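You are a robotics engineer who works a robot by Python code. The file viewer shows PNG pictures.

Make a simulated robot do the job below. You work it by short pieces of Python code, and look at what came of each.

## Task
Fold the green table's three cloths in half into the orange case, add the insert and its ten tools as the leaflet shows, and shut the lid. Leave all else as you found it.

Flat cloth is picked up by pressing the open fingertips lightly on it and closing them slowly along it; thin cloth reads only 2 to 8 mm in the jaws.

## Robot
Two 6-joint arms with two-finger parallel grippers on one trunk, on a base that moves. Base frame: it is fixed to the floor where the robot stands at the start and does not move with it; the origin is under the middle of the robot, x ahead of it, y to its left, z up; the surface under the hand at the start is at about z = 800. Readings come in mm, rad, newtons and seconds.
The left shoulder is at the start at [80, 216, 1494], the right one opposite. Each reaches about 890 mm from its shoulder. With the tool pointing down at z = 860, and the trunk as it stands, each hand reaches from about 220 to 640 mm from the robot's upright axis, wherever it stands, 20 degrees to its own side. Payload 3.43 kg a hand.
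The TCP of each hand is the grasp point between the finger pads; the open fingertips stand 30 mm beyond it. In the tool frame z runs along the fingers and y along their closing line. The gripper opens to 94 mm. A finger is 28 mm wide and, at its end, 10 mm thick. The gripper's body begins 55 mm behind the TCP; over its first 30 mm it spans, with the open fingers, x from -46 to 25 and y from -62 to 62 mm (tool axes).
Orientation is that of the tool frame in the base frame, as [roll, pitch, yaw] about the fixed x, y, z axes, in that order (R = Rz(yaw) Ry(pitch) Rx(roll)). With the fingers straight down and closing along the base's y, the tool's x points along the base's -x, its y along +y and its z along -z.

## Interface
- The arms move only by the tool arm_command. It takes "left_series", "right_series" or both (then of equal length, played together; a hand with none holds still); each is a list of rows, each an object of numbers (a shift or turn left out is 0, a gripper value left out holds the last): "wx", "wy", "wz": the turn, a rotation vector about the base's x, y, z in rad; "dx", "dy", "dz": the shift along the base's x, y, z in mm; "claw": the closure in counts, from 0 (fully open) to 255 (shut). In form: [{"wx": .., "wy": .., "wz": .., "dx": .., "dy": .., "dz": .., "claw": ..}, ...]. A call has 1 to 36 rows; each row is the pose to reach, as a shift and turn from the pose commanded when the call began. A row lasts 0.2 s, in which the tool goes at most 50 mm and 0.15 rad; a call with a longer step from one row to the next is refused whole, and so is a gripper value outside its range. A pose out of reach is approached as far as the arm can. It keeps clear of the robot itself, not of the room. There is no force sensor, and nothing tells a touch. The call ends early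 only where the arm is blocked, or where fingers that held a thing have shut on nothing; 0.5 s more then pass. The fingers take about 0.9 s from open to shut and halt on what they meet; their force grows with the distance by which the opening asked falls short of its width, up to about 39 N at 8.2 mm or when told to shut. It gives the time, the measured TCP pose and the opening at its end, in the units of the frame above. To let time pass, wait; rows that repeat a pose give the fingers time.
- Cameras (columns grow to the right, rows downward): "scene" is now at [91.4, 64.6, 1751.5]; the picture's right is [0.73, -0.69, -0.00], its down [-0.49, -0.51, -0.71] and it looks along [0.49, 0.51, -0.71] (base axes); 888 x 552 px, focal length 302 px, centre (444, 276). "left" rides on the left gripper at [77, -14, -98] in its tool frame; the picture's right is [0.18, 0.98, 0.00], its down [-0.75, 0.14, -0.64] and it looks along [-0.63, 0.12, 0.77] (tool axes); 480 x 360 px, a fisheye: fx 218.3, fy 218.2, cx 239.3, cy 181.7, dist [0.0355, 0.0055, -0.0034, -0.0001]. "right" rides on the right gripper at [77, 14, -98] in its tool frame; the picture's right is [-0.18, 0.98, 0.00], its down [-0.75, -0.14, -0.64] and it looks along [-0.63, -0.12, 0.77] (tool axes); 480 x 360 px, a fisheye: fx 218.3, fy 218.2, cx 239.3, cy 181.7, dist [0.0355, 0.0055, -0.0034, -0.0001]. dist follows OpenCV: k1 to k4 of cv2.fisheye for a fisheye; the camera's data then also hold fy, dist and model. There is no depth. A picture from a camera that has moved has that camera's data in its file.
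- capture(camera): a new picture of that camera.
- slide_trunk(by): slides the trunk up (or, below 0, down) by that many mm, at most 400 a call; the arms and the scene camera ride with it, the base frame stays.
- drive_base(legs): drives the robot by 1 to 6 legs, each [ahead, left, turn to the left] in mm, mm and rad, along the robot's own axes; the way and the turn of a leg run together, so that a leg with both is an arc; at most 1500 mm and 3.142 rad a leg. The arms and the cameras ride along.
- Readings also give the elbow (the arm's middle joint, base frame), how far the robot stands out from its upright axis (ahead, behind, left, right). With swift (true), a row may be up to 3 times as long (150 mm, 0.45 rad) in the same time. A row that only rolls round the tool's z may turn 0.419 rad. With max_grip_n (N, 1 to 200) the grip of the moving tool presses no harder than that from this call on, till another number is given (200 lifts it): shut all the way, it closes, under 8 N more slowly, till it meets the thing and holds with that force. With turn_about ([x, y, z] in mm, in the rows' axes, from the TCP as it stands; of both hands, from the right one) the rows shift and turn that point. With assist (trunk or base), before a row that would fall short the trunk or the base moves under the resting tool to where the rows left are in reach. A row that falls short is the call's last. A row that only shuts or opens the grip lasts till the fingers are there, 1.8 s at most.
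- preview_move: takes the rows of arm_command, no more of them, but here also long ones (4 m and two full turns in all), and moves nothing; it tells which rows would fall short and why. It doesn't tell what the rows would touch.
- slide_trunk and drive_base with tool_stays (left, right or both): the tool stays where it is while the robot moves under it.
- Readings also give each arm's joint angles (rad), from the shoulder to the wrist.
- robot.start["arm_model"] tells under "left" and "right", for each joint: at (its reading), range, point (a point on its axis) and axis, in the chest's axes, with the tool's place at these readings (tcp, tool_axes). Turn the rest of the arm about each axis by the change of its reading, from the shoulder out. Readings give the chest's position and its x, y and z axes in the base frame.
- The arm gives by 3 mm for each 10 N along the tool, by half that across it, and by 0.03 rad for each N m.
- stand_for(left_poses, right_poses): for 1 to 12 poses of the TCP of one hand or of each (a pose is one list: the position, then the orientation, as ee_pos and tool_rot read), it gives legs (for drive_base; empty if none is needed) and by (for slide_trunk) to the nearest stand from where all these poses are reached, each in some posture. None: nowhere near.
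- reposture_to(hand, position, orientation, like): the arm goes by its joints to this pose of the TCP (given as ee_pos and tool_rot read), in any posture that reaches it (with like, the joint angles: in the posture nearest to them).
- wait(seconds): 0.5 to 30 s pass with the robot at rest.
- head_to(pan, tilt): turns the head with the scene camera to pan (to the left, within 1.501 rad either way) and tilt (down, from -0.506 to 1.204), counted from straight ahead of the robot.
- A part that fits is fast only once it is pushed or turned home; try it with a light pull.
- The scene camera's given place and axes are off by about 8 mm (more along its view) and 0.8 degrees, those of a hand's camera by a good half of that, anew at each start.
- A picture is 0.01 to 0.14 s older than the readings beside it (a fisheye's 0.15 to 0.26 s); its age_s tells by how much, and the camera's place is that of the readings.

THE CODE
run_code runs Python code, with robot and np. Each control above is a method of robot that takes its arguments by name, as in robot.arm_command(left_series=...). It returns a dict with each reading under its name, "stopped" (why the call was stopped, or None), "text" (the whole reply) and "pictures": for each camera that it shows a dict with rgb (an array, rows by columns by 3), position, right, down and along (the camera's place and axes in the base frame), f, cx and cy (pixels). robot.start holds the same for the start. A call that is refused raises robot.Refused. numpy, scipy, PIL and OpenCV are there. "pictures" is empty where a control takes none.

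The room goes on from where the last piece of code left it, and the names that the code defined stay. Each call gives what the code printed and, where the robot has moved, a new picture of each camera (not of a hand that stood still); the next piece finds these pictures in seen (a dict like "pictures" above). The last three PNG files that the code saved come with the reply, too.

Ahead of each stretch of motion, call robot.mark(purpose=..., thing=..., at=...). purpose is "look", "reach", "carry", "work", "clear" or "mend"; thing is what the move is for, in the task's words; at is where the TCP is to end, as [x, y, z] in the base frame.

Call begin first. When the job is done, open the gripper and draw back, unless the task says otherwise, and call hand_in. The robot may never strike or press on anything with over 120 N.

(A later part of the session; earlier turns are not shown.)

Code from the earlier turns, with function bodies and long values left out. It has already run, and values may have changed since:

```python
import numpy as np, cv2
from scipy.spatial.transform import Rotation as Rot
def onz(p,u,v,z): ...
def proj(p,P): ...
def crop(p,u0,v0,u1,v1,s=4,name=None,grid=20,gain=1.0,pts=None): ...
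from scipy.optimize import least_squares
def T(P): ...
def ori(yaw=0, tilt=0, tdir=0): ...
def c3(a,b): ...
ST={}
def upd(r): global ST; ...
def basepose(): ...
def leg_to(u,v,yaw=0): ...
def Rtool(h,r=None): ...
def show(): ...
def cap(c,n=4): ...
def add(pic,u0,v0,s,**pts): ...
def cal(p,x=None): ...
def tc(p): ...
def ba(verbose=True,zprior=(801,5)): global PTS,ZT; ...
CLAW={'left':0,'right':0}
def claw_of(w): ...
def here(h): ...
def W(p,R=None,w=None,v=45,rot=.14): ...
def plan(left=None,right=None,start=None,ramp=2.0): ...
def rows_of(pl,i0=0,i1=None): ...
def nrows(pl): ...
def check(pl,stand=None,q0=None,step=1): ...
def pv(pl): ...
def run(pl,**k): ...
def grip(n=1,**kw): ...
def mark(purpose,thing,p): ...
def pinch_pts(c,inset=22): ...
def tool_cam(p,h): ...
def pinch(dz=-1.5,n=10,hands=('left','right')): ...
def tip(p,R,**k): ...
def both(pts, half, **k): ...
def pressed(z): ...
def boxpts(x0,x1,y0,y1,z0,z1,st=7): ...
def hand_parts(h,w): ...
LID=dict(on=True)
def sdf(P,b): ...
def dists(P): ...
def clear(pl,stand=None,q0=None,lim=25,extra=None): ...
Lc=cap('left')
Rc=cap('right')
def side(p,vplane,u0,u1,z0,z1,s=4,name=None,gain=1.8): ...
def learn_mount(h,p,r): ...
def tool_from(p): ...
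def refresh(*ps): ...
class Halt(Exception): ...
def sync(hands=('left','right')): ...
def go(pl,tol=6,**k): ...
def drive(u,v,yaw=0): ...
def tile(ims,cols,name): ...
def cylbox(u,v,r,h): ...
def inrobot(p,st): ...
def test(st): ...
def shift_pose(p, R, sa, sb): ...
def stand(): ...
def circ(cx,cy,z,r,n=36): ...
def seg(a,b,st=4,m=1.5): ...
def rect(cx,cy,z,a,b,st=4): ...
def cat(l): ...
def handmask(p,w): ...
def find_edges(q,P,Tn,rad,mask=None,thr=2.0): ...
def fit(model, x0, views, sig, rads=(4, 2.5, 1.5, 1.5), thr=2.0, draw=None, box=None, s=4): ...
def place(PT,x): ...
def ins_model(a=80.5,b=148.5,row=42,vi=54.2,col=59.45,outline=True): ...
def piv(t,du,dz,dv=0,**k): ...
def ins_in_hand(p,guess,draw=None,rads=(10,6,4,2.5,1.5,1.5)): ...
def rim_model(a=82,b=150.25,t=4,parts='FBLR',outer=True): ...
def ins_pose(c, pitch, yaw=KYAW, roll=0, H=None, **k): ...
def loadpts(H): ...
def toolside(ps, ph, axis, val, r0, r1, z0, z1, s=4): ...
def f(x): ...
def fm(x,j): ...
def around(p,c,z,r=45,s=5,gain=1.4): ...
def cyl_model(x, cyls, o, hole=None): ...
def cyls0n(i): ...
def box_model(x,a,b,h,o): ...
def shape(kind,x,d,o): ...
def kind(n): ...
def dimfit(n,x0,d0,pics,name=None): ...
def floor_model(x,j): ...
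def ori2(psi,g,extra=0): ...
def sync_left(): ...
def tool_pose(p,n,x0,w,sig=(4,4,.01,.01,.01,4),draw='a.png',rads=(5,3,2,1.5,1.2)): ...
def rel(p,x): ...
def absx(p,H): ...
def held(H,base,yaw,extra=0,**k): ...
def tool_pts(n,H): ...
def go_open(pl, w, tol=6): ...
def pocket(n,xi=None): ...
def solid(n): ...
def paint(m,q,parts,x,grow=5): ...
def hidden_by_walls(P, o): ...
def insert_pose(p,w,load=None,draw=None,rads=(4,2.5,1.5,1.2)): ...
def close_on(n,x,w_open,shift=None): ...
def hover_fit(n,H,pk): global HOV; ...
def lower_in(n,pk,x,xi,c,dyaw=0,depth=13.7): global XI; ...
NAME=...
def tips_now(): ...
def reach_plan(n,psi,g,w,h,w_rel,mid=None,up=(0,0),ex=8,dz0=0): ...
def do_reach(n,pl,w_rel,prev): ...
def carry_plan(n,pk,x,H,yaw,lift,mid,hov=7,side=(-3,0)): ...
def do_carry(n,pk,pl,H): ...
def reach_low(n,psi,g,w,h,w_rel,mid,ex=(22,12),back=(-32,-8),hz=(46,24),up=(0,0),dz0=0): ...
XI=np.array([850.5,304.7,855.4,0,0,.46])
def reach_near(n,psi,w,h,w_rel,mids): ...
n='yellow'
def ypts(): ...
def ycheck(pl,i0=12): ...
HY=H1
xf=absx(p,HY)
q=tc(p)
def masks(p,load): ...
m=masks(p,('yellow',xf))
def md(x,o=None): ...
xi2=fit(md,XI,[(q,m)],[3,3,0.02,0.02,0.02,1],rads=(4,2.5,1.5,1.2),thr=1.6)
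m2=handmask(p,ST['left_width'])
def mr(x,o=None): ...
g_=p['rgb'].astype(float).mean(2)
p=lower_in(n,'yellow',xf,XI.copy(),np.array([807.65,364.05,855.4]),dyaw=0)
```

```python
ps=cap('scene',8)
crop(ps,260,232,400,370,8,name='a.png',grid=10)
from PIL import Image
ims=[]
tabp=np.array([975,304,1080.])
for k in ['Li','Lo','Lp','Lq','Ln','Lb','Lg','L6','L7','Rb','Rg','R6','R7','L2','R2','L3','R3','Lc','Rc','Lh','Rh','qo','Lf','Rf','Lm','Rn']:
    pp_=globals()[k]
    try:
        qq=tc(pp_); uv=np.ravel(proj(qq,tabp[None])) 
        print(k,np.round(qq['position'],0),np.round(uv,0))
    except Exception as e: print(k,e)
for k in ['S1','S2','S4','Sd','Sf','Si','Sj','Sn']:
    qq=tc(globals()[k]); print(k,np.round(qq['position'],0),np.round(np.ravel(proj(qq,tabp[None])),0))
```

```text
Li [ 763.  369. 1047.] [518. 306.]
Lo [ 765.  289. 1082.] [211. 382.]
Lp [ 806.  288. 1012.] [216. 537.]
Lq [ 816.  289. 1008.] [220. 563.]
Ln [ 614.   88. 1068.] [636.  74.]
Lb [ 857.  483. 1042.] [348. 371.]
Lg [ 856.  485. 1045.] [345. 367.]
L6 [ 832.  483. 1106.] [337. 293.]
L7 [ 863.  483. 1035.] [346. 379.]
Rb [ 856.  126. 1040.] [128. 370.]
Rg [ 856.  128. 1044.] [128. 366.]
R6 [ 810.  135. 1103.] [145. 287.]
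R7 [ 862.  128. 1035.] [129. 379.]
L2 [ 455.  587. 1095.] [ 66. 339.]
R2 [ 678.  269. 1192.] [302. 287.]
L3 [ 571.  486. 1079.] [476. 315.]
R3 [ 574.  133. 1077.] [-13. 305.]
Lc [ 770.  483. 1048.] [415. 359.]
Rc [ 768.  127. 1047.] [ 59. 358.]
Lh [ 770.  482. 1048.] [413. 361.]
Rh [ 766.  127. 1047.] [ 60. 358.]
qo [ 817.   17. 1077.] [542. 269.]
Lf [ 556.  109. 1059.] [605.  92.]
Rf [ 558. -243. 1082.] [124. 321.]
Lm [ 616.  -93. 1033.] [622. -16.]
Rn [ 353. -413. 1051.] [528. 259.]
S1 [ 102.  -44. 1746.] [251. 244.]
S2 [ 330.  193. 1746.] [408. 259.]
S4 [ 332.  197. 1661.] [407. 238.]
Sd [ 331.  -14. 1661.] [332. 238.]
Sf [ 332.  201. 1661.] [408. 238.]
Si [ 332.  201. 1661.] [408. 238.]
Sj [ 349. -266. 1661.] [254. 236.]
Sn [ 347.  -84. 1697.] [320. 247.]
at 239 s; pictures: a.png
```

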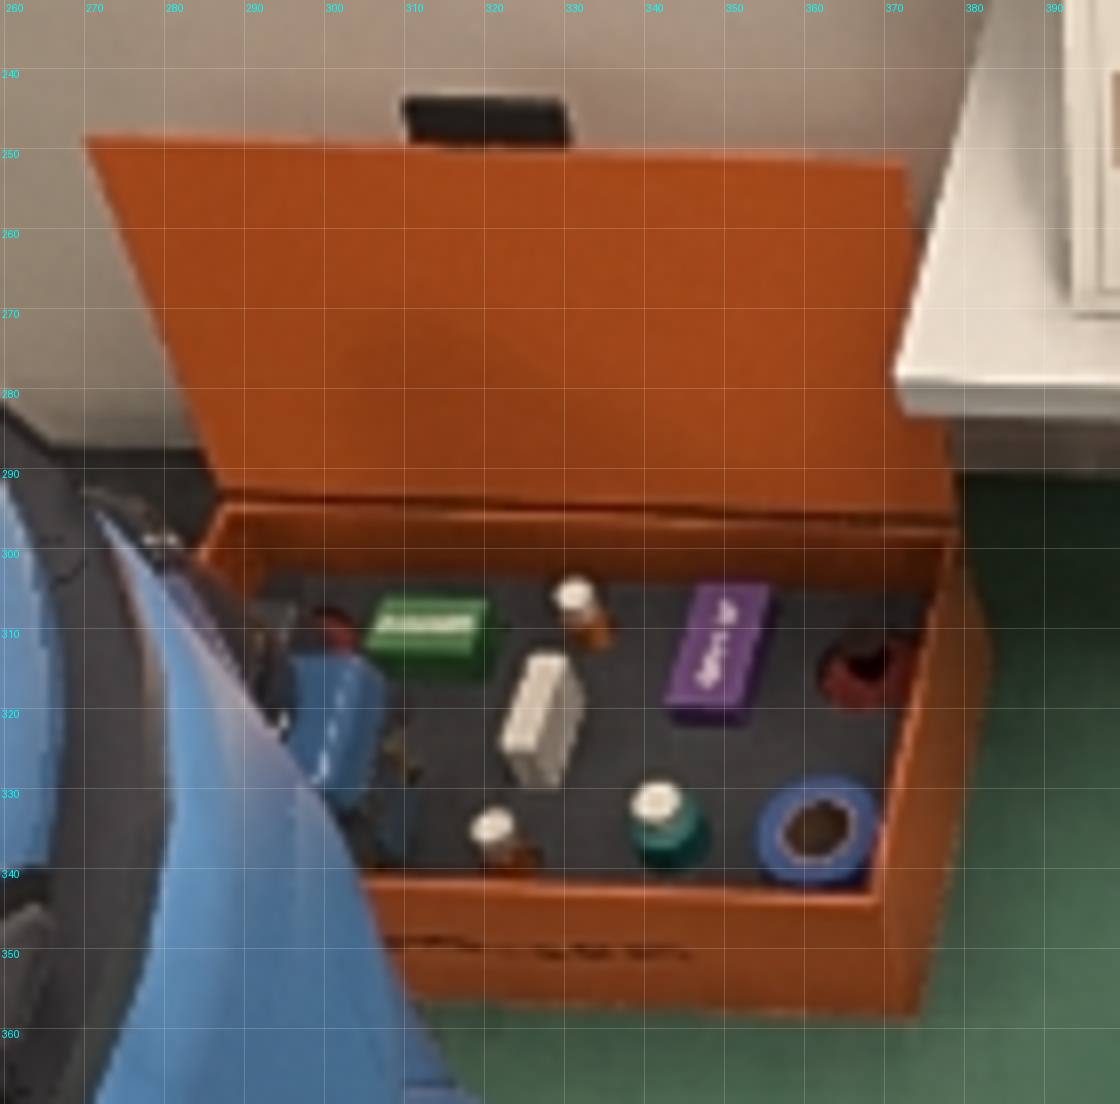

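```python
def grid_imgs(keys,name):
    ims=[np.array(Image.fromarray(globals()[k]['rgb']).resize((720,540),Image.LANCZOS)) for k in keys]
    while len(ims)%2: ims.append(np.zeros_like(ims[0]))
    Image.fromarray(np.vstack([np.hstack(ims[i:i+2]) for i in range(0,len(ims),2)])).save(name)
grid_imgs(['L6','R6','R2','L2'],'a.png')
grid_imgs(['Lc','Rc','Rf','qo'],'b.png')
```

```text
at 239 s; pictures: a.png, b.png
```

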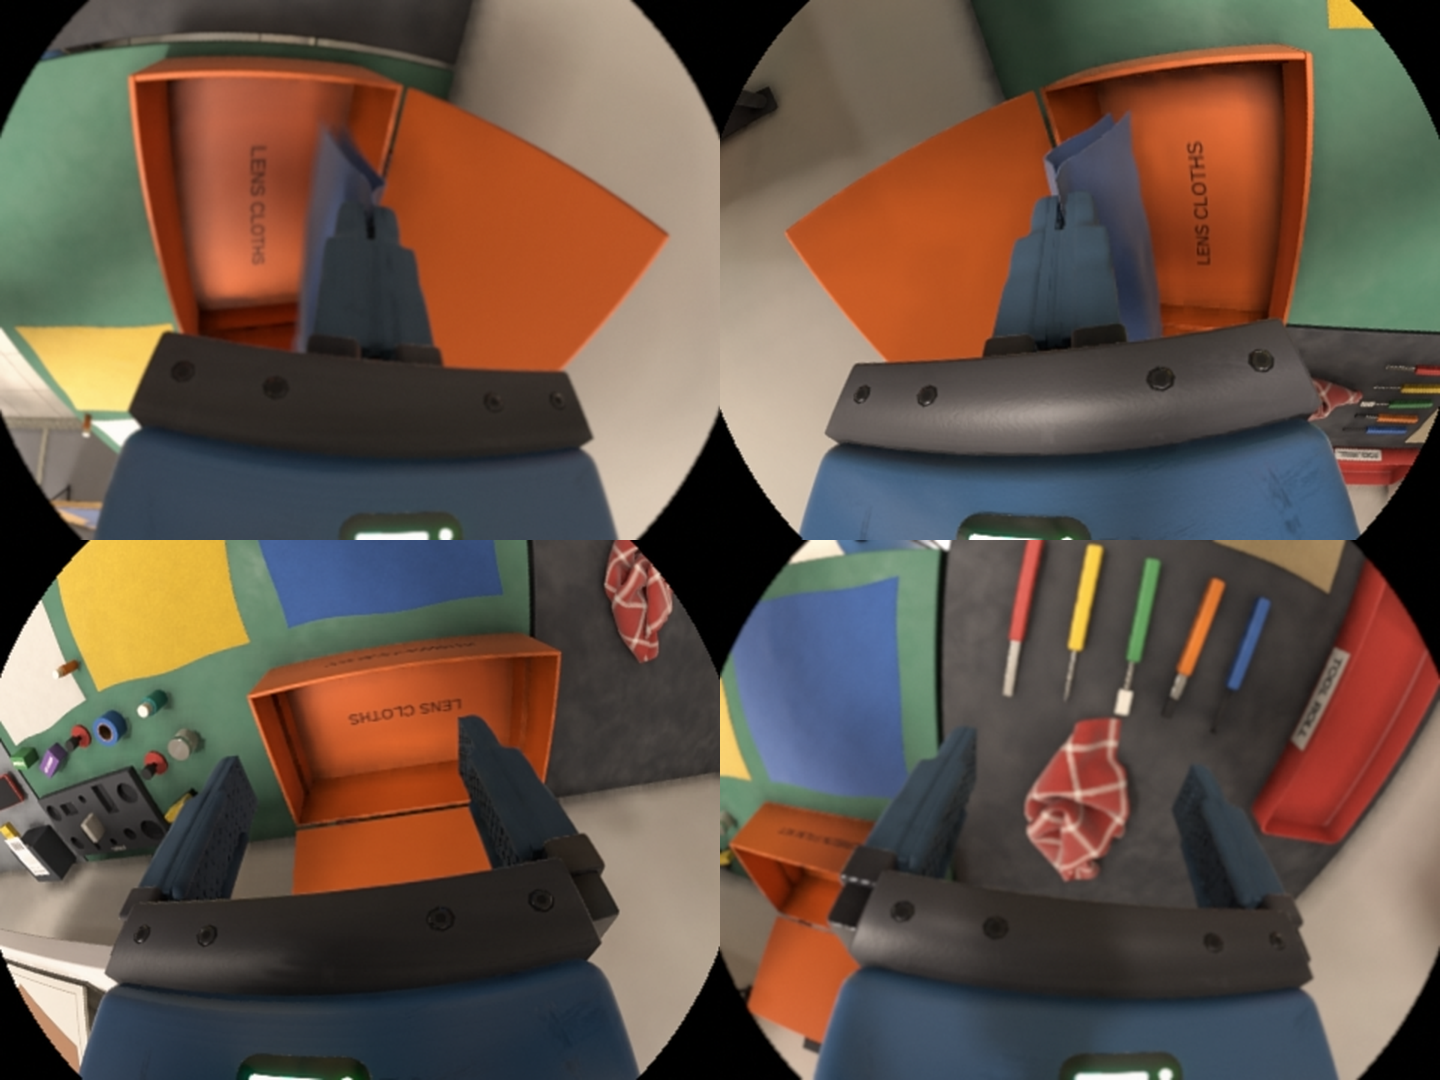

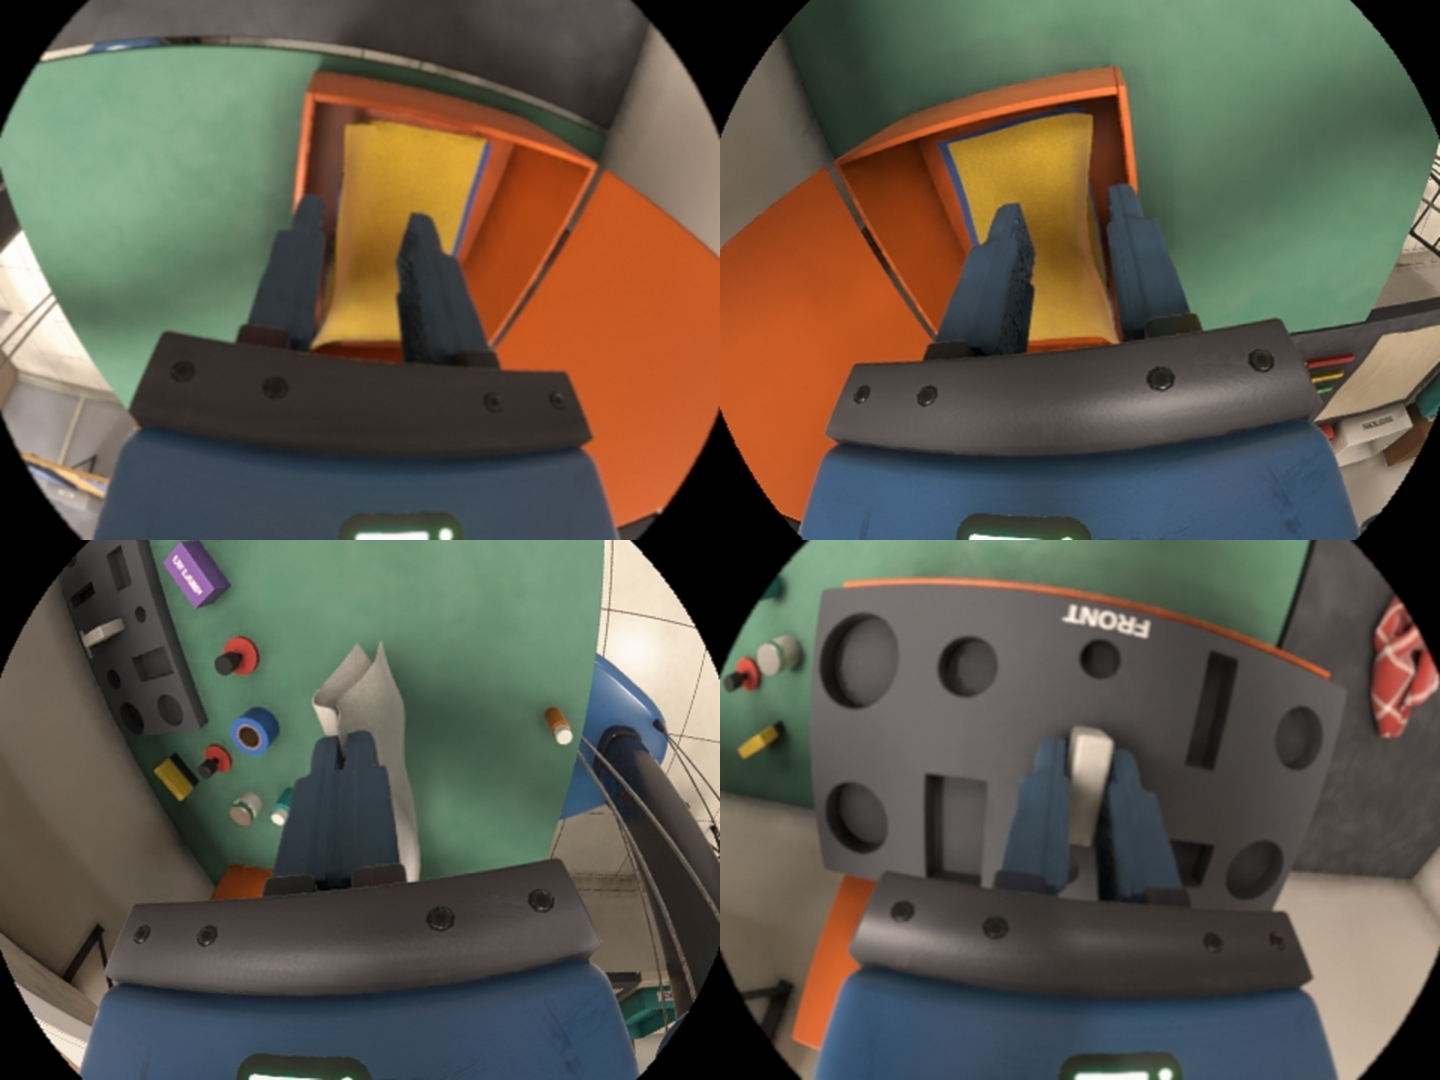

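```python
tiles=[]
for k in ['S1','Sf','Sd','Sj','ps','L2']:
    pp_=globals()[k]; qq=tc(pp_); uv=np.ravel(proj(qq,tabp[None])); x0,y0=int(uv[0])-22,int(uv[1])-15
    y0=min(y0,pp_['rgb'].shape[0]-31)
    im=crop(pp_,x0,y0,x0+44,y0+30,11,grid=5,gain=1.5); tiles.append(np.array(im)); print(k,x0,y0,np.array(im).shape)
Image.fromarray(np.vstack([np.hstack(tiles[:3]),np.hstack(tiles[3:])])).save('a.png')
tiles=[np.array(crop(Lc,400,320,460,360,10,grid=5,gain=2)),np.array(crop(Rc,20,320,80,360,10,grid=5,gain=2))]
Image.fromarray(np.hstack(tiles)).save('b.png')
print(LID)
```

```text
S1 228 228 (330, 484, 3)
Sf 385 223 (330, 484, 3)
Sd 309 222 (330, 484, 3)
Sj 231 221 (330, 484, 3)
ps 298 231 (330, 484, 3)
L2 44 323 (330, 484, 3)
{'on': True}
at 239 s; pictures: a.png, b.png
```

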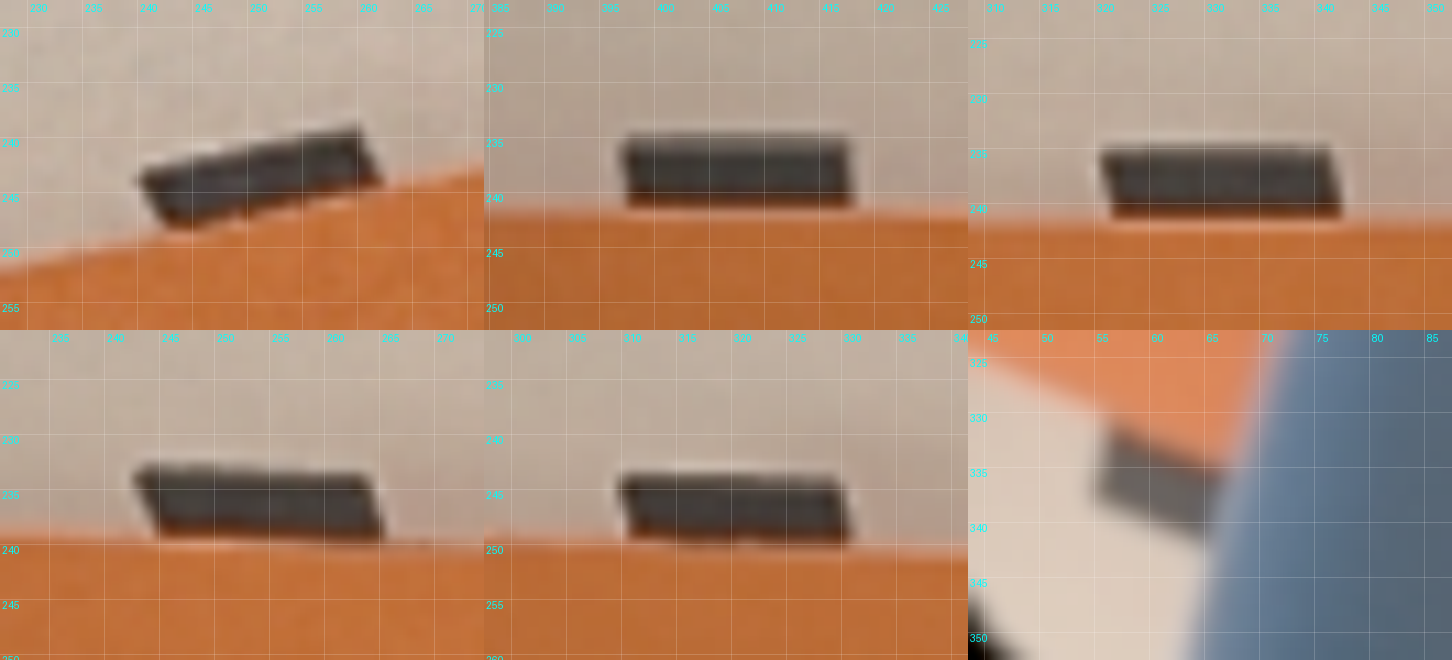

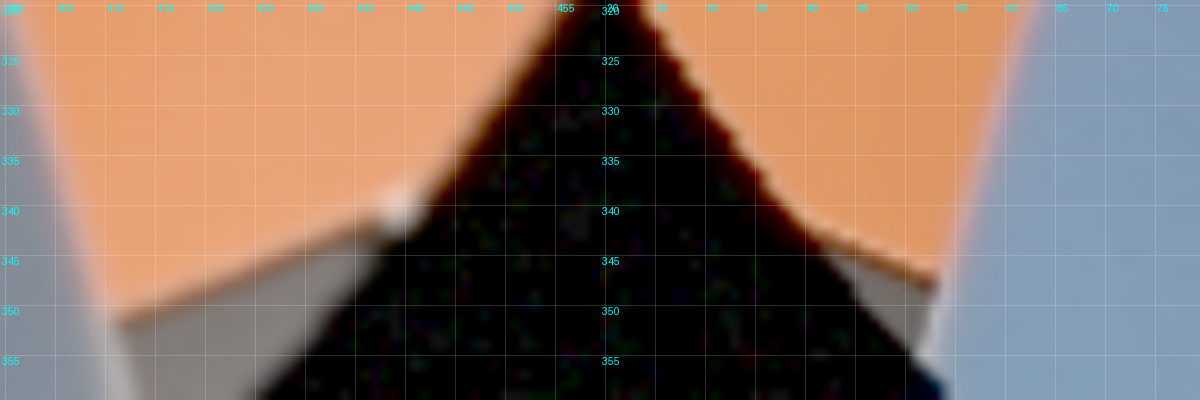

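```python
def zoomset(items,name,half=12,s=14):
    tiles=[]
    for k,P in items:
        pp_=globals()[k]; qq=tc(pp_); uv=np.ravel(proj(qq,np.array(P,float)[None])); x0,y0=int(uv[0])-half,int(uv[1])-half
        x0=int(np.clip(x0,0,pp_['rgb'].shape[1]-2*half)); y0=int(np.clip(y0,0,pp_['rgb'].shape[0]-2*half))
        tiles.append(np.array(crop(pp_,x0,y0,x0+2*half,y0+2*half,s,grid=4,gain=1.3))); print(k,P,np.round(uv,1))
    while len(tiles)%4: tiles.append(np.zeros_like(tiles[0]))
    Image.fromarray(np.vstack([np.hstack(tiles[i:i+4]) for i in range(0,len(tiles),4)])).save(name)
TL=[972,458,1068];TR=[972,150,1068];BL=[936,458,902];BR=[936,150,902]
zoomset([('L6',TL),('ps',TL),('Sf',TL),('Sj',TL),('R6',TR),('ps',TR),('Sf',TR),('qo',TR)],'a.png')
zoomset([('L6',BL),('Lc',BL),('Lh',BL),('Sf',BL),('R6',BR),('Rc',BR),('HOV',BR),('R2',BR)],'b.png')
```

```text
L6 [972, 458, 1068] [441.8 153.9]
ps [972, 458, 1068] [269.8 248.7]
Sf [972, 458, 1068] [354.3 241.7]
Sj [972, 458, 1068] [202.9 238.3]
R6 [972, 150, 1068] [ 44.1 150.7]
ps [972, 150, 1068] [372.6 252.2]
Sf [972, 150, 1068] [461.7 242.2]
qo [972, 150, 1068] [454.1 317.4]
L6 [936, 458, 902] [270.5  57.9]
Lc [936, 458, 902] [401.6 112.5]
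Lh [936, 458, 902] [402.6 113.8]
Sf [936, 458, 902] [363.5 287.6]
R6 [936, 150, 902] [208.3  58.8]
Rc [936, 150, 902] [ 69.4 109.8]
HOV [936, 150, 902] [ 52.2 212.9]
R2 [936, 150, 902] [199.  193.5]
at 239 s; pictures: a.png, b.png
```

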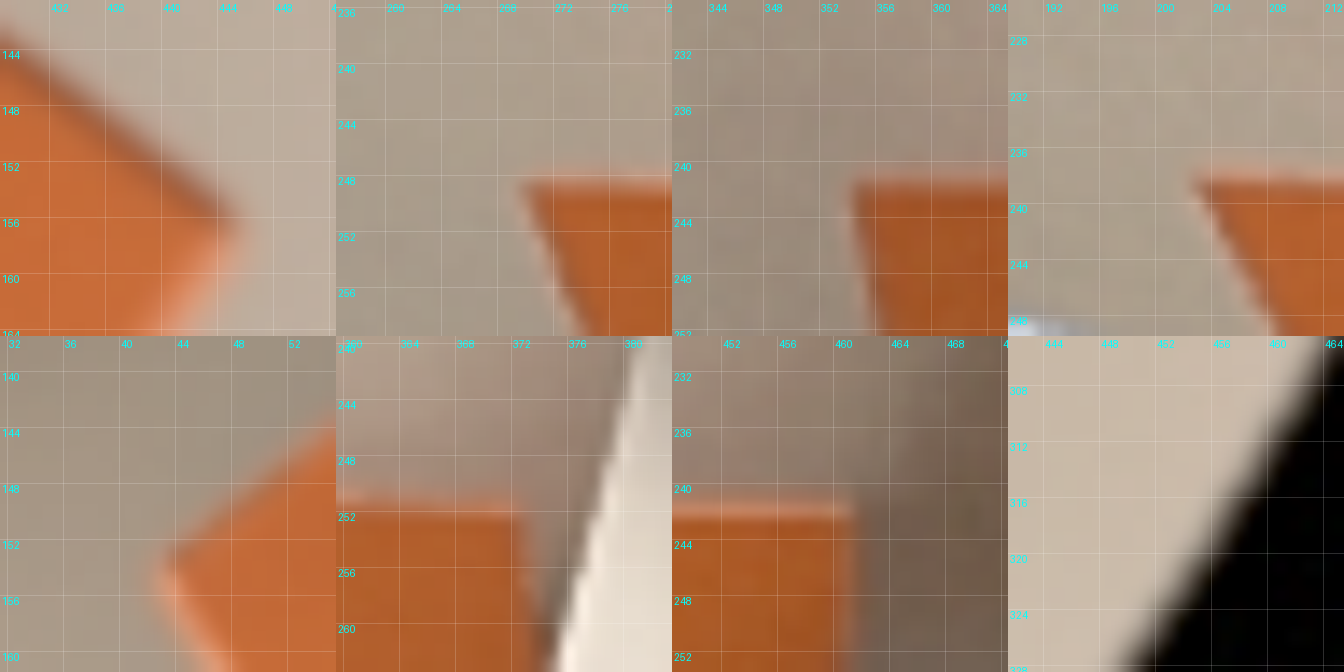

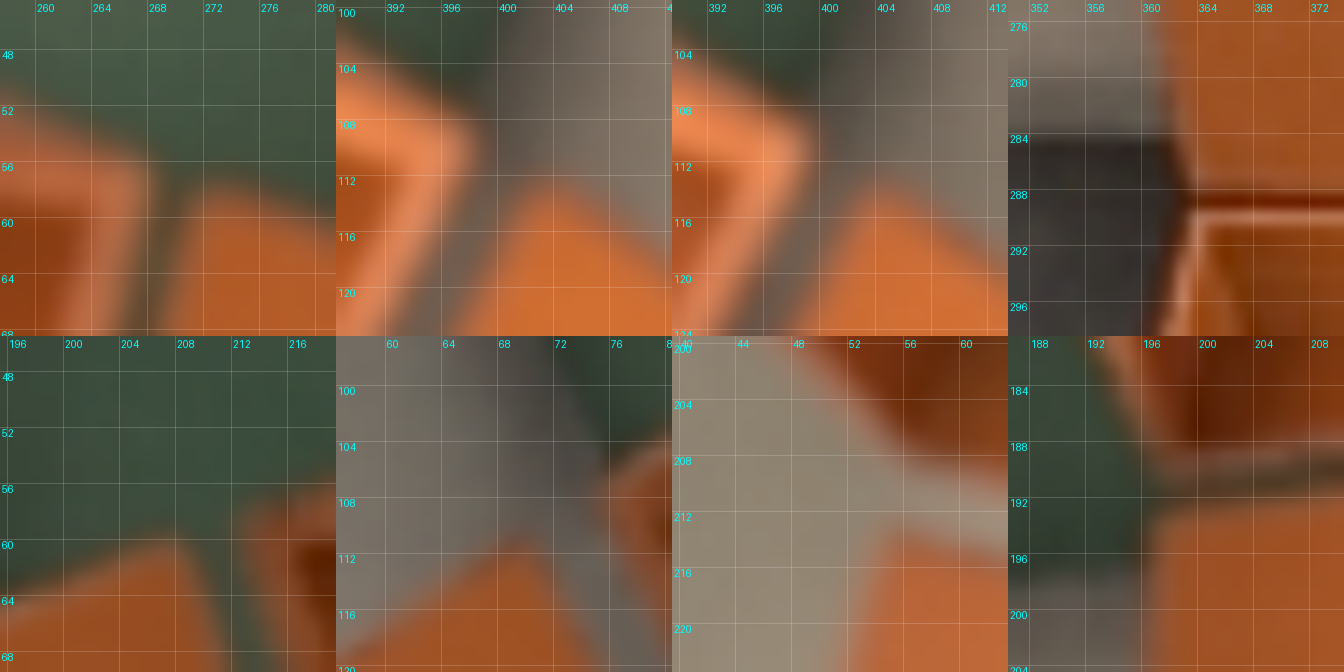

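```python
def tri2(obs):
    Q=[(tc(globals()[k]),np.array(uv,float)) for k,uv in obs]
    def res(P): return np.concatenate([(np.ravel(proj(q_,P[None]))-uv) for q_,uv in Q])
    r=least_squares(res,np.array([960,300,1000.])); return np.round(r.x,1),np.round(r.fun,1)
print('TL',tri2([('L6',(445.0,156.8)),('ps',(269.6,248.5)),('Sf',(354.2,241.4)),('Sj',(202.7,238.2))]))
print('TR',tri2([('R6',(43.3,153.6)),('ps',(372.8,252.1)),('Sf',(461.4,241.9))]))
print('BL',tri2([('L6',(271.4,57.3)),('Lc',(402.6,112.0)),('Sf',(363.3,287.8))]))
print('BR',tri2([('R6',(208.1,59.6)),('Rc',(70.0,110.5)),('HOV',(54.2,212.8)),('R2',(196.6,193.0))]))
print('rim BL',tri2([('L6',(268.3,56.0)),('Lc',(398.5,108.5)),('Sf',(363.5,289.6))]))
print('tabTL',tri2([('S1',(240.0,244.0)),('Sf',(396.8,235.7)),('Sd',(319.3,235.5)),('Sj',(242.7,233.8)),('ps',(309.5,244.2))]))
print('tabBL',tri2([('S1',(242.7,248.5)),('Sf',(397.7,241.5)),('Sd',(320.8,241.3)),('Sj',(245.2,239.3)),('ps',(310.8,249.7))]))
print('tabTR',tri2([('S1',(260,239.2)),('Sf',(417.6,234.8)),('Sd',(341.3,234.8)),('Sj',(264,233.7)),('ps',(329.7,244)),('L2',(54.5,337.8))]))
print('tabBR',tri2([('S1',(262.3,244.3)),('Sf',(418.2,241.5)),('Sd',(342.5,241.3)),('Sj',(265.5,239.8)),('ps',(330.9,250)),('L2',(56.3,331.5))]))
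am=robot.start['arm_model']['left']; print([(round(j['at'],2),np.round(j['range'],2).tolist()) for j in am['joints']] if 'joints' in am else am)
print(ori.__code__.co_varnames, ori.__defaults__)
```

```text
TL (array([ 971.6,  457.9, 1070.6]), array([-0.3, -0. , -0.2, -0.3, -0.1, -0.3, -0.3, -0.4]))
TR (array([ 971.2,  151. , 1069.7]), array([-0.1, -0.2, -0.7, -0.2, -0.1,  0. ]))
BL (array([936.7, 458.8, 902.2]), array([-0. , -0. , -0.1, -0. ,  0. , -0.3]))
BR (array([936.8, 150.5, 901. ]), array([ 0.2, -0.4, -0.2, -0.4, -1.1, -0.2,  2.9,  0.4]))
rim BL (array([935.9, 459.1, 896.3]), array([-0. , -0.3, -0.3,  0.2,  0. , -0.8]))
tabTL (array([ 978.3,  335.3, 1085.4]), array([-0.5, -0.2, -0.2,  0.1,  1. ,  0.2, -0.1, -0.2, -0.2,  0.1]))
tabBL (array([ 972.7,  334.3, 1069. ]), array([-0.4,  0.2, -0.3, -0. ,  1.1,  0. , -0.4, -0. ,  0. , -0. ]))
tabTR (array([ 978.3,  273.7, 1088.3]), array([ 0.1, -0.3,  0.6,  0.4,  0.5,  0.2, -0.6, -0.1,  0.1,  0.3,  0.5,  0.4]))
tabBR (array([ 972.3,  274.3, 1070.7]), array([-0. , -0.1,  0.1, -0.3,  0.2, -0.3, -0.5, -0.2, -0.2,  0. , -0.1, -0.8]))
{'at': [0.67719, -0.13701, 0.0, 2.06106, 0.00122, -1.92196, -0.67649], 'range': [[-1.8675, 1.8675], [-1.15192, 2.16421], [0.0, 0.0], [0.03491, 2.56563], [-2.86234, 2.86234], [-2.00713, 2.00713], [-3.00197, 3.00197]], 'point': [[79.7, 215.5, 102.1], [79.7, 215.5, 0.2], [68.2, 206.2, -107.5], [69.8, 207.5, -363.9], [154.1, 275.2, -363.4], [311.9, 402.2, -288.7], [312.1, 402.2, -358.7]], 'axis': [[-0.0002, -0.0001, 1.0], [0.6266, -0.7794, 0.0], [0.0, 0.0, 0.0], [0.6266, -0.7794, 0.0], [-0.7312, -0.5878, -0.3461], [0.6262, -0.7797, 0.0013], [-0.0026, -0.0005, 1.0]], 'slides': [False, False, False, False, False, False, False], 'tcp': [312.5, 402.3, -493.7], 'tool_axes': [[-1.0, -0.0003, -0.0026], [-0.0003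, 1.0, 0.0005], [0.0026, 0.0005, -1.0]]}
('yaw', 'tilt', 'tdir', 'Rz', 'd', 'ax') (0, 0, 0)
at 239 s; pictures: none, as the robot has not moved
```

```python
HG=np.array([938.3,304.4,898.7]); TH0=101.6
def rn(th):
    t=np.radians(th); return np.array([-np.cos(t),0,np.sin(t)]),np.array([np.sin(t),0,np.cos(t)])
def lid_wp(th,tau,d=10,dn=0,dr=0,**k):
    r,nn=rn(th); R=ori2(-90,0,tau); zt=T(R[:,2])
    return tip(HG+(185+dr)*r+dn*nn+d*zt,R,**k)
def lid_dist(P,th):
    r,nn=rn(th); d=P-HG; loc=np.c_[d@r,d[:,1],d@nn]
    def bx(c,h):
        q=np.abs(loc-c)-h; return np.linalg.norm(np.maximum(q,0),axis=1)+np.minimum(q.max(1),0)
    return np.minimum(bx([88.5,0,0],[86,154,2.1]),bx([183.5,0,0],[9,30,2.1]))
def lid_check(pl,th=TH0,show_=True):
    L=pl['left']; out=[]
    for i,(p_,R_) in enumerate(zip(L['p'],L['R'])):
        R_=R_.as_matrix() if isinstance(R_,Rot) else R_
        w_=94*(1-L['c'][i]/255); hp=hand_parts('left',w_); o={}
        for k,(pts,rad) in hp.items():
            P=np.array([T(v_) for v_ in (R_@np.array(pts).T).T])+p_ if len(pts)<10 else (np.array([T(R_[:,0]),T(R_[:,1]),T(R_[:,2])]).T@np.array(pts).T).T+p_
            o[k]=round(float(lid_dist(P,th if np.isscalar(th) else th[i]).min()-rad),1)
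        if show_: print(i,np.round(p_,0),round(w_),o)
t0=tips_now(); R0=Rtool('left')
ws=[tip(t0+[0,0,30],R0,w=22,v=20),tip(t0+[0,-2,62],R0,w=22,v=35),
    tip([850,335,1010],ori2(-38,9,16),w=40,v=48),tip([915,310,1100],ori2(-78,2,24),w=40,v=48),
    lid_wp(TH0,22,dr=32,dn=-3,w=40,v=25),lid_wp(TH0,22,dr=0,w=40,v=12)]
old=CLAW['left']; CLAW['left']=claw_of(22); pl=plan(left=ws,ramp=2.4); LID['on']=False; clear(pl,lim=25); CLAW['left']=old
lid_check(pl)
r=robot.preview_move(left_series=rows_of(pl)['left_series']); print(r['text'])
# the swing, from the end of that path
ths=[TH0,90,75,60,45,30,18,8,0]
tau=lambda th:22+(55-22)*(TH0-th)/TH0
pl2=plan(left=[lid_wp(t,tau(t),w=24,v=25) for t in ths[1:]],start={'left':(pl['left']['p'][-1],ori2(-90,0,22))},ramp=2.4); clear(pl2,lim=25)
LID['on']=True
```

```text
left rows 21 ik err 0.0 at 1 qmin [ 0.94  0.23  1.44  0.15 -1.91 -1.95] qmax [ 1.2   0.64  1.82  0.33 -1.48 -0.67]
   near: {('finger', 'wall'): (17.5, 16), ('finger', 'front'): (13.0, 0), ('finger', 'insert'): (8.5, 0), ('finger', 'in_jar'): (20.0, 0), ('finger', 'in_yellow'): (2.6, 0), ('body', 'wall'): (19.6, 16)}
0 [799. 364. 896.] 22 {'finger': 118.9, 'body': 115.4, 'cam': 214.7, 'wrist': 153.1}
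1 [799. 364. 908.] 22 {'finger': 118.2, 'body': 117.8, 'cam': 217.2, 'wrist': 155.5}
2 [799. 363. 932.] 22 {'finger': 117.0, 'body': 122.5, 'cam': 221.9, 'wrist': 160.2}
3 [799. 361. 961.] 23 {'finger': 120.4, 'body': 127.8, 'cam': 228.9, 'wrist': 167.4}
4 [803. 357. 979.] 27 {'finger': 116.9, 'body': 123.4, 'cam': 232.2, 'wrist': 171.7}
5 [810. 353. 995.] 30 {'finger': 109.5, 'body': 116.0, 'cam': 230.4, 'wrist': 172.3}
6 [ 820.  348. 1010.] 34 {'finger': 99.9, 'body': 107.2, 'cam': 224.9, 'wrist': 170.4}
7 [ 830.  342. 1024.] 37 {'finger': 89.7, 'body': 99.2, 'cam': 217.2, 'wrist': 167.6}
8 [ 840.  337. 1040.] 40 {'finger': 80.7, 'body': 96.4, 'cam': 209.1, 'wrist': 165.9}
9 [ 849.  332. 1060.] 40 {'finger': 74.0, 'body': 93.1, 'cam': 202.7, 'wrist': 165.7}
10 [ 860.  326. 1082.] 40 {'finger': 67.4, 'body': 100.0, 'cam': 198.6, 'wrist': 168.8}
11 [ 872.  320. 1103.] 40 {'finger': 59.8, 'body': 111.3, 'cam': 194.0, 'wrist': 173.0}
12 [ 885.  315. 1119.] 40 {'finger': 50.4, 'body': 119.5, 'cam': 187.1, 'wrist': 175.2}
13 [ 901.  311. 1127.] 40 {'finger': 41.1, 'body': 120.5, 'cam': 176.4, 'wrist': 171.4}
14 [ 925.  308. 1129.] 40 {'finger': 27.5, 'body': 112.2, 'cam': 160.0, 'wrist': 159.0}
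15 [ 949.  306. 1130.] 40 {'finger': 21.6, 'body': 103.6, 'cam': 145.4, 'wrist': 148.1}
16 [ 971.  304. 1130.] 40 {'finger': 13.1, 'body': 95.9, 'cam': 135.6, 'wrist': 140.4}
17 [ 971.  304. 1119.] 40 {'finger': 10.3, 'body': 86.0, 'cam': 126.5, 'wrist': 130.1}
18 [ 970.  304. 1108.] 40 {'finger': 9.2, 'body': 75.7, 'cam': 117.5, 'wrist': 119.7}
19 [ 969.  304. 1101.] 40 {'finger': 9.0, 'body': 69.6, 'cam': 112.4, 'wrist': 113.6}
20 [ 968.  304. 1098.] 40 {'finger': 9.0, 'body': 67.6, 'cam': 110.8, 'wrist': 111.6}
every row is in reach
left rows 16 ik err 0.0 at 15 qmin [ 0.95 -0.22  1.52  0.17 -1.76 -2.81] qmax [ 1.47  0.57  2.07  0.89 -1.04 -1.95]
   near: {('finger', 'front'): (6.3, 15)}
at 239 s; pictures: scene
```

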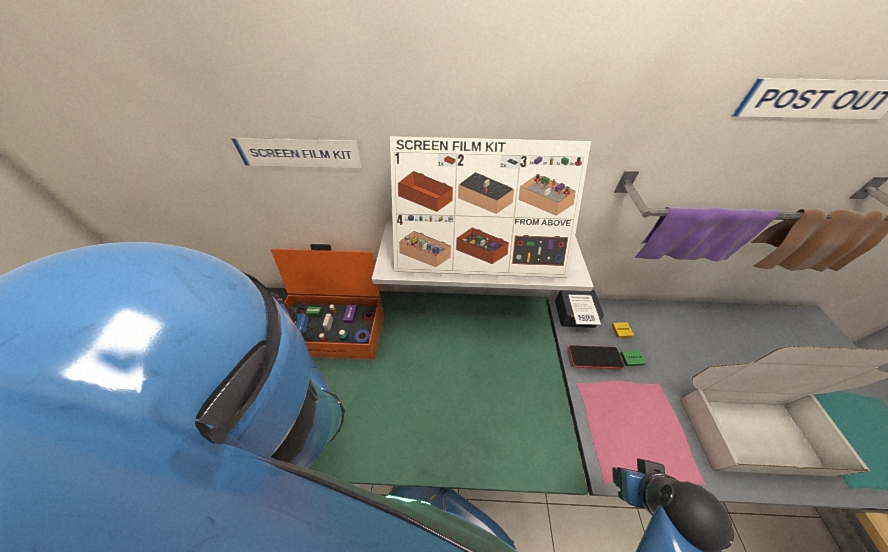

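```python
def join(pa,pb,sa=2):
    A=pa['left'];Bb=pb['left']; ia=list(range(len(A['p'])-1,-1,-sa))[::-1]
    RA=[A['R'][i] for i in ia]+[Bb['R'][i] for i in range(len(Bb['p']))]
    RA=Rot.concatenate(RA) if isinstance(RA[0],Rot) else np.array(RA)
    return {'left':dict(p=np.vstack([A['p'][ia],Bb['p']]),R=RA,c=np.r_[np.array(A['c'])[ia],Bb['c']],p0=A['p0'],R0=A['R0'])}
pj=join(pl,pl2)
r=robot.preview_move(left_series=rows_of(pj)['left_series']); print(r['text'])
print(np.round(pl2['left']['p'],0).tolist())
```

```text
every row is in reach
[[963.0, 304.0, 1099.0], [948.0, 304.0, 1101.0], [923.0, 304.0, 1102.0], [898.0, 304.0, 1098.0], [874.0, 304.0, 1093.0], [851.0, 304.0, 1084.0], [829.0, 304.0, 1072.0], [809.0, 304.0, 1058.0], [791.0, 304.0, 1041.0], [775.0, 304.0, 1022.0], [761.0, 304.0, 1001.0], [751.0, 304.0, 979.0], [743.0, 304.0, 955.0], [739.0, 304.0, 931.0], [737.0, 304.0, 915.0], [737.0, 304.0, 910.0]]
at 239 s; pictures: scene
```

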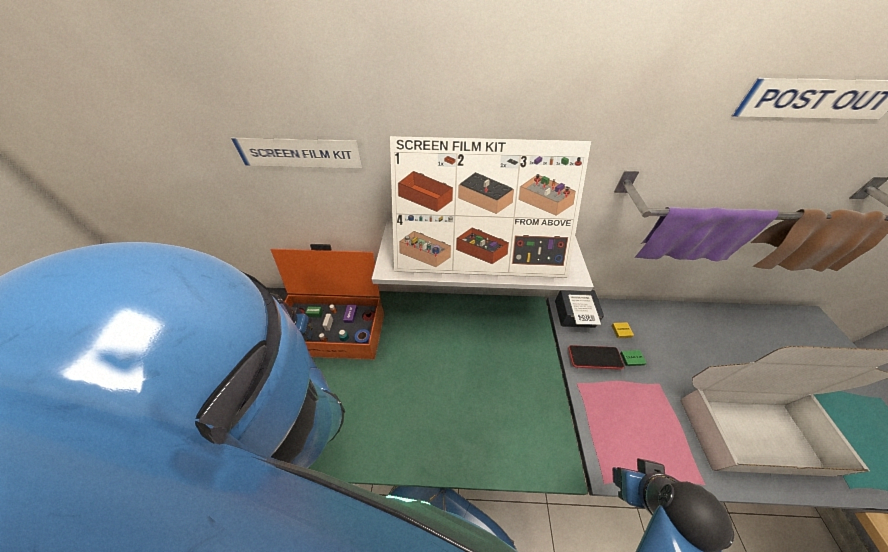

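```python
ps=cap('scene',12)
crop(ps,385,130,595,285,7,name='a.png',grid=1000)
crop(ps,505,212,578,275,14,name='b.png',grid=1000)
```

```text
at 239 s; pictures: a.png, b.png
```

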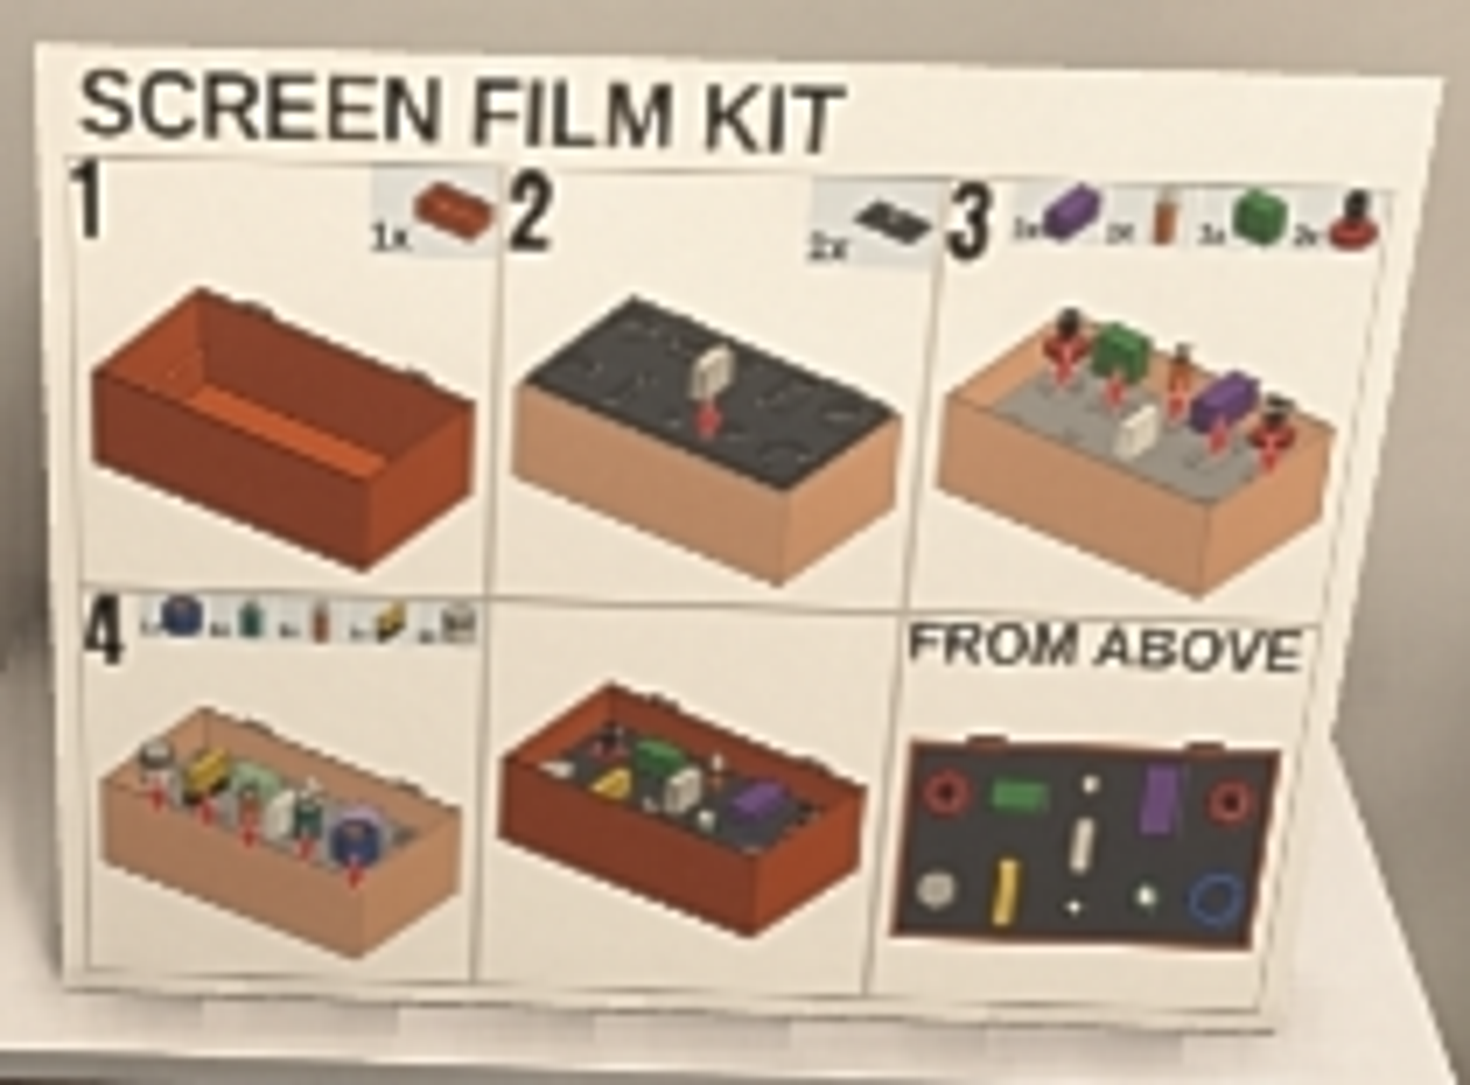

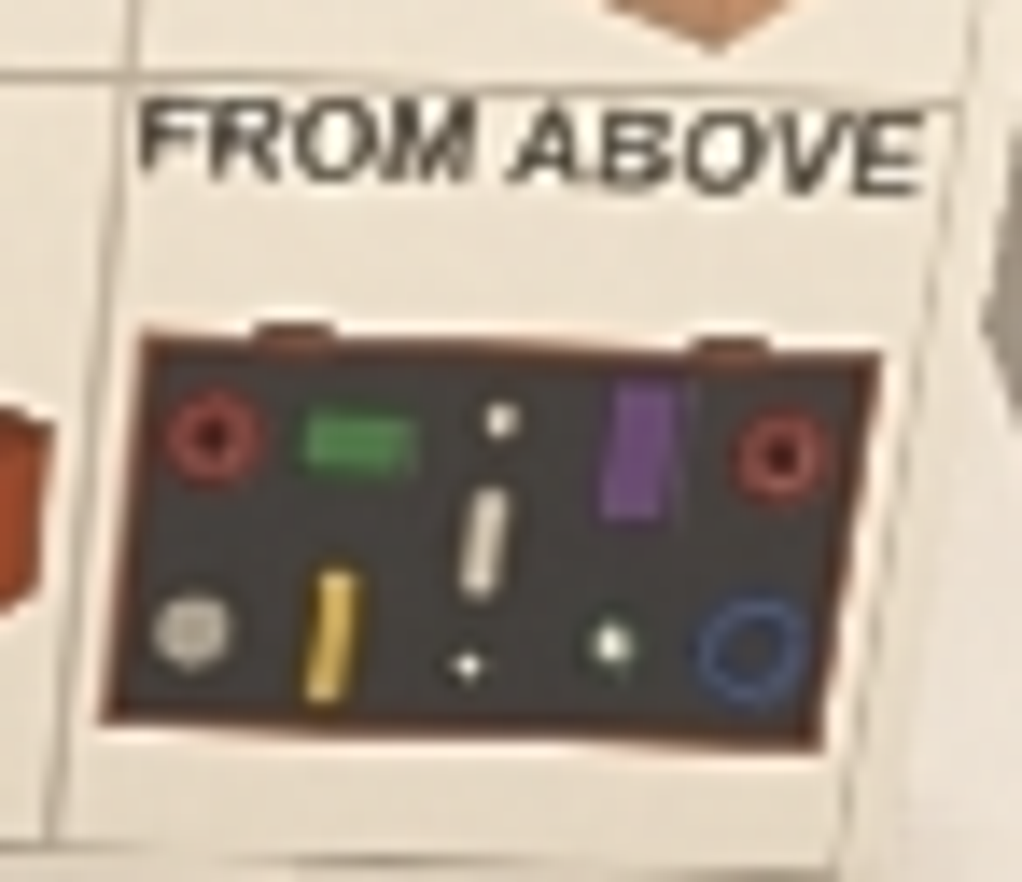

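```python
mark('clear',NAME['yellow'],here('left')+[0,0,62]); grip(1,left=22)
mark('reach','lid of the orange case',pl['left']['p'][-1]); go(pl)
p=sync_left(); LT=p; q=tc(p)
def lid_pts(th,hg=None):
    hg=HG if hg is None else hg
    r,nn=rn(th); e=np.array([0,1,0.]); P=[]
    for s in np.linspace(-154,154,40): P+= [hg+174.5*r+s*e-2.1*nn]
    for s in np.linspace(-30,30,13): P+= [hg+192.5*r+s*e-2.1*nn,hg+192.5*r+s*e+2.1*nn]
    for s in np.linspace(174.5,192.5,5): P+= [hg+s*r+30*e-2.1*nn,hg+s*r+30*e+2.1*nn,hg+s*r-30*e-2.1*nn]
    for s in np.linspace(2.5,174.5,20): P+= [hg+s*r+154*e-2.1*nn,hg+s*r-154*e-2.1*nn]
    return np.array(P)
def overlay(p,P,box,s,name,gain=1.2):
    from PIL import ImageDraw
    x0,y0,x1,y1=box; im=Image.fromarray(np.clip(p['rgb'][y0:y1,x0:x1]*float(gain),0,255).astype('uint8')).resize(((x1-x0)*s,(y1-y0)*s),Image.BICUBIC); d=ImageDraw.Draw(im)
    for a,b in np.array(proj(tc(p),P)).reshape(-1,2):
        X,Y=(a-x0+0.5)*s,(b-y0+0.5)*s; d.ellipse([X-1.2,Y-1.2,X+1.2,Y+1.2],fill=(0,255,255))
    im.save(name)
overlay(p,lid_pts(TH0),(0,0,480,260),3,'a.png')
overlay(p,lid_pts(TH0),(190,80,300,210),8,'b.png')
```

```text
t 244.4 stopped None stand [ 238.83  -67.15 1445.  ] yaw -29.05 head [0.548, 0.852]
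left [ 966.6   304.94 1098.2 ] x [-0.    1.   -0.01] z [ 0.38 -0.   -0.93] w 40.5 q [0.946, 0.586, 0.0, 1.501, 0.166, -1.735, -1.95]
right [ 447.08 -455.66  988.7 ] x [-0.94  0.13 -0.32] z [ 0.3  -0.17 -0.94] w 40.1 q [0.103, -0.337, 0.0, 2.311, 0.035, -1.627, -0.447]
at 244 s; pictures: scene, left, a.png, b.png
```

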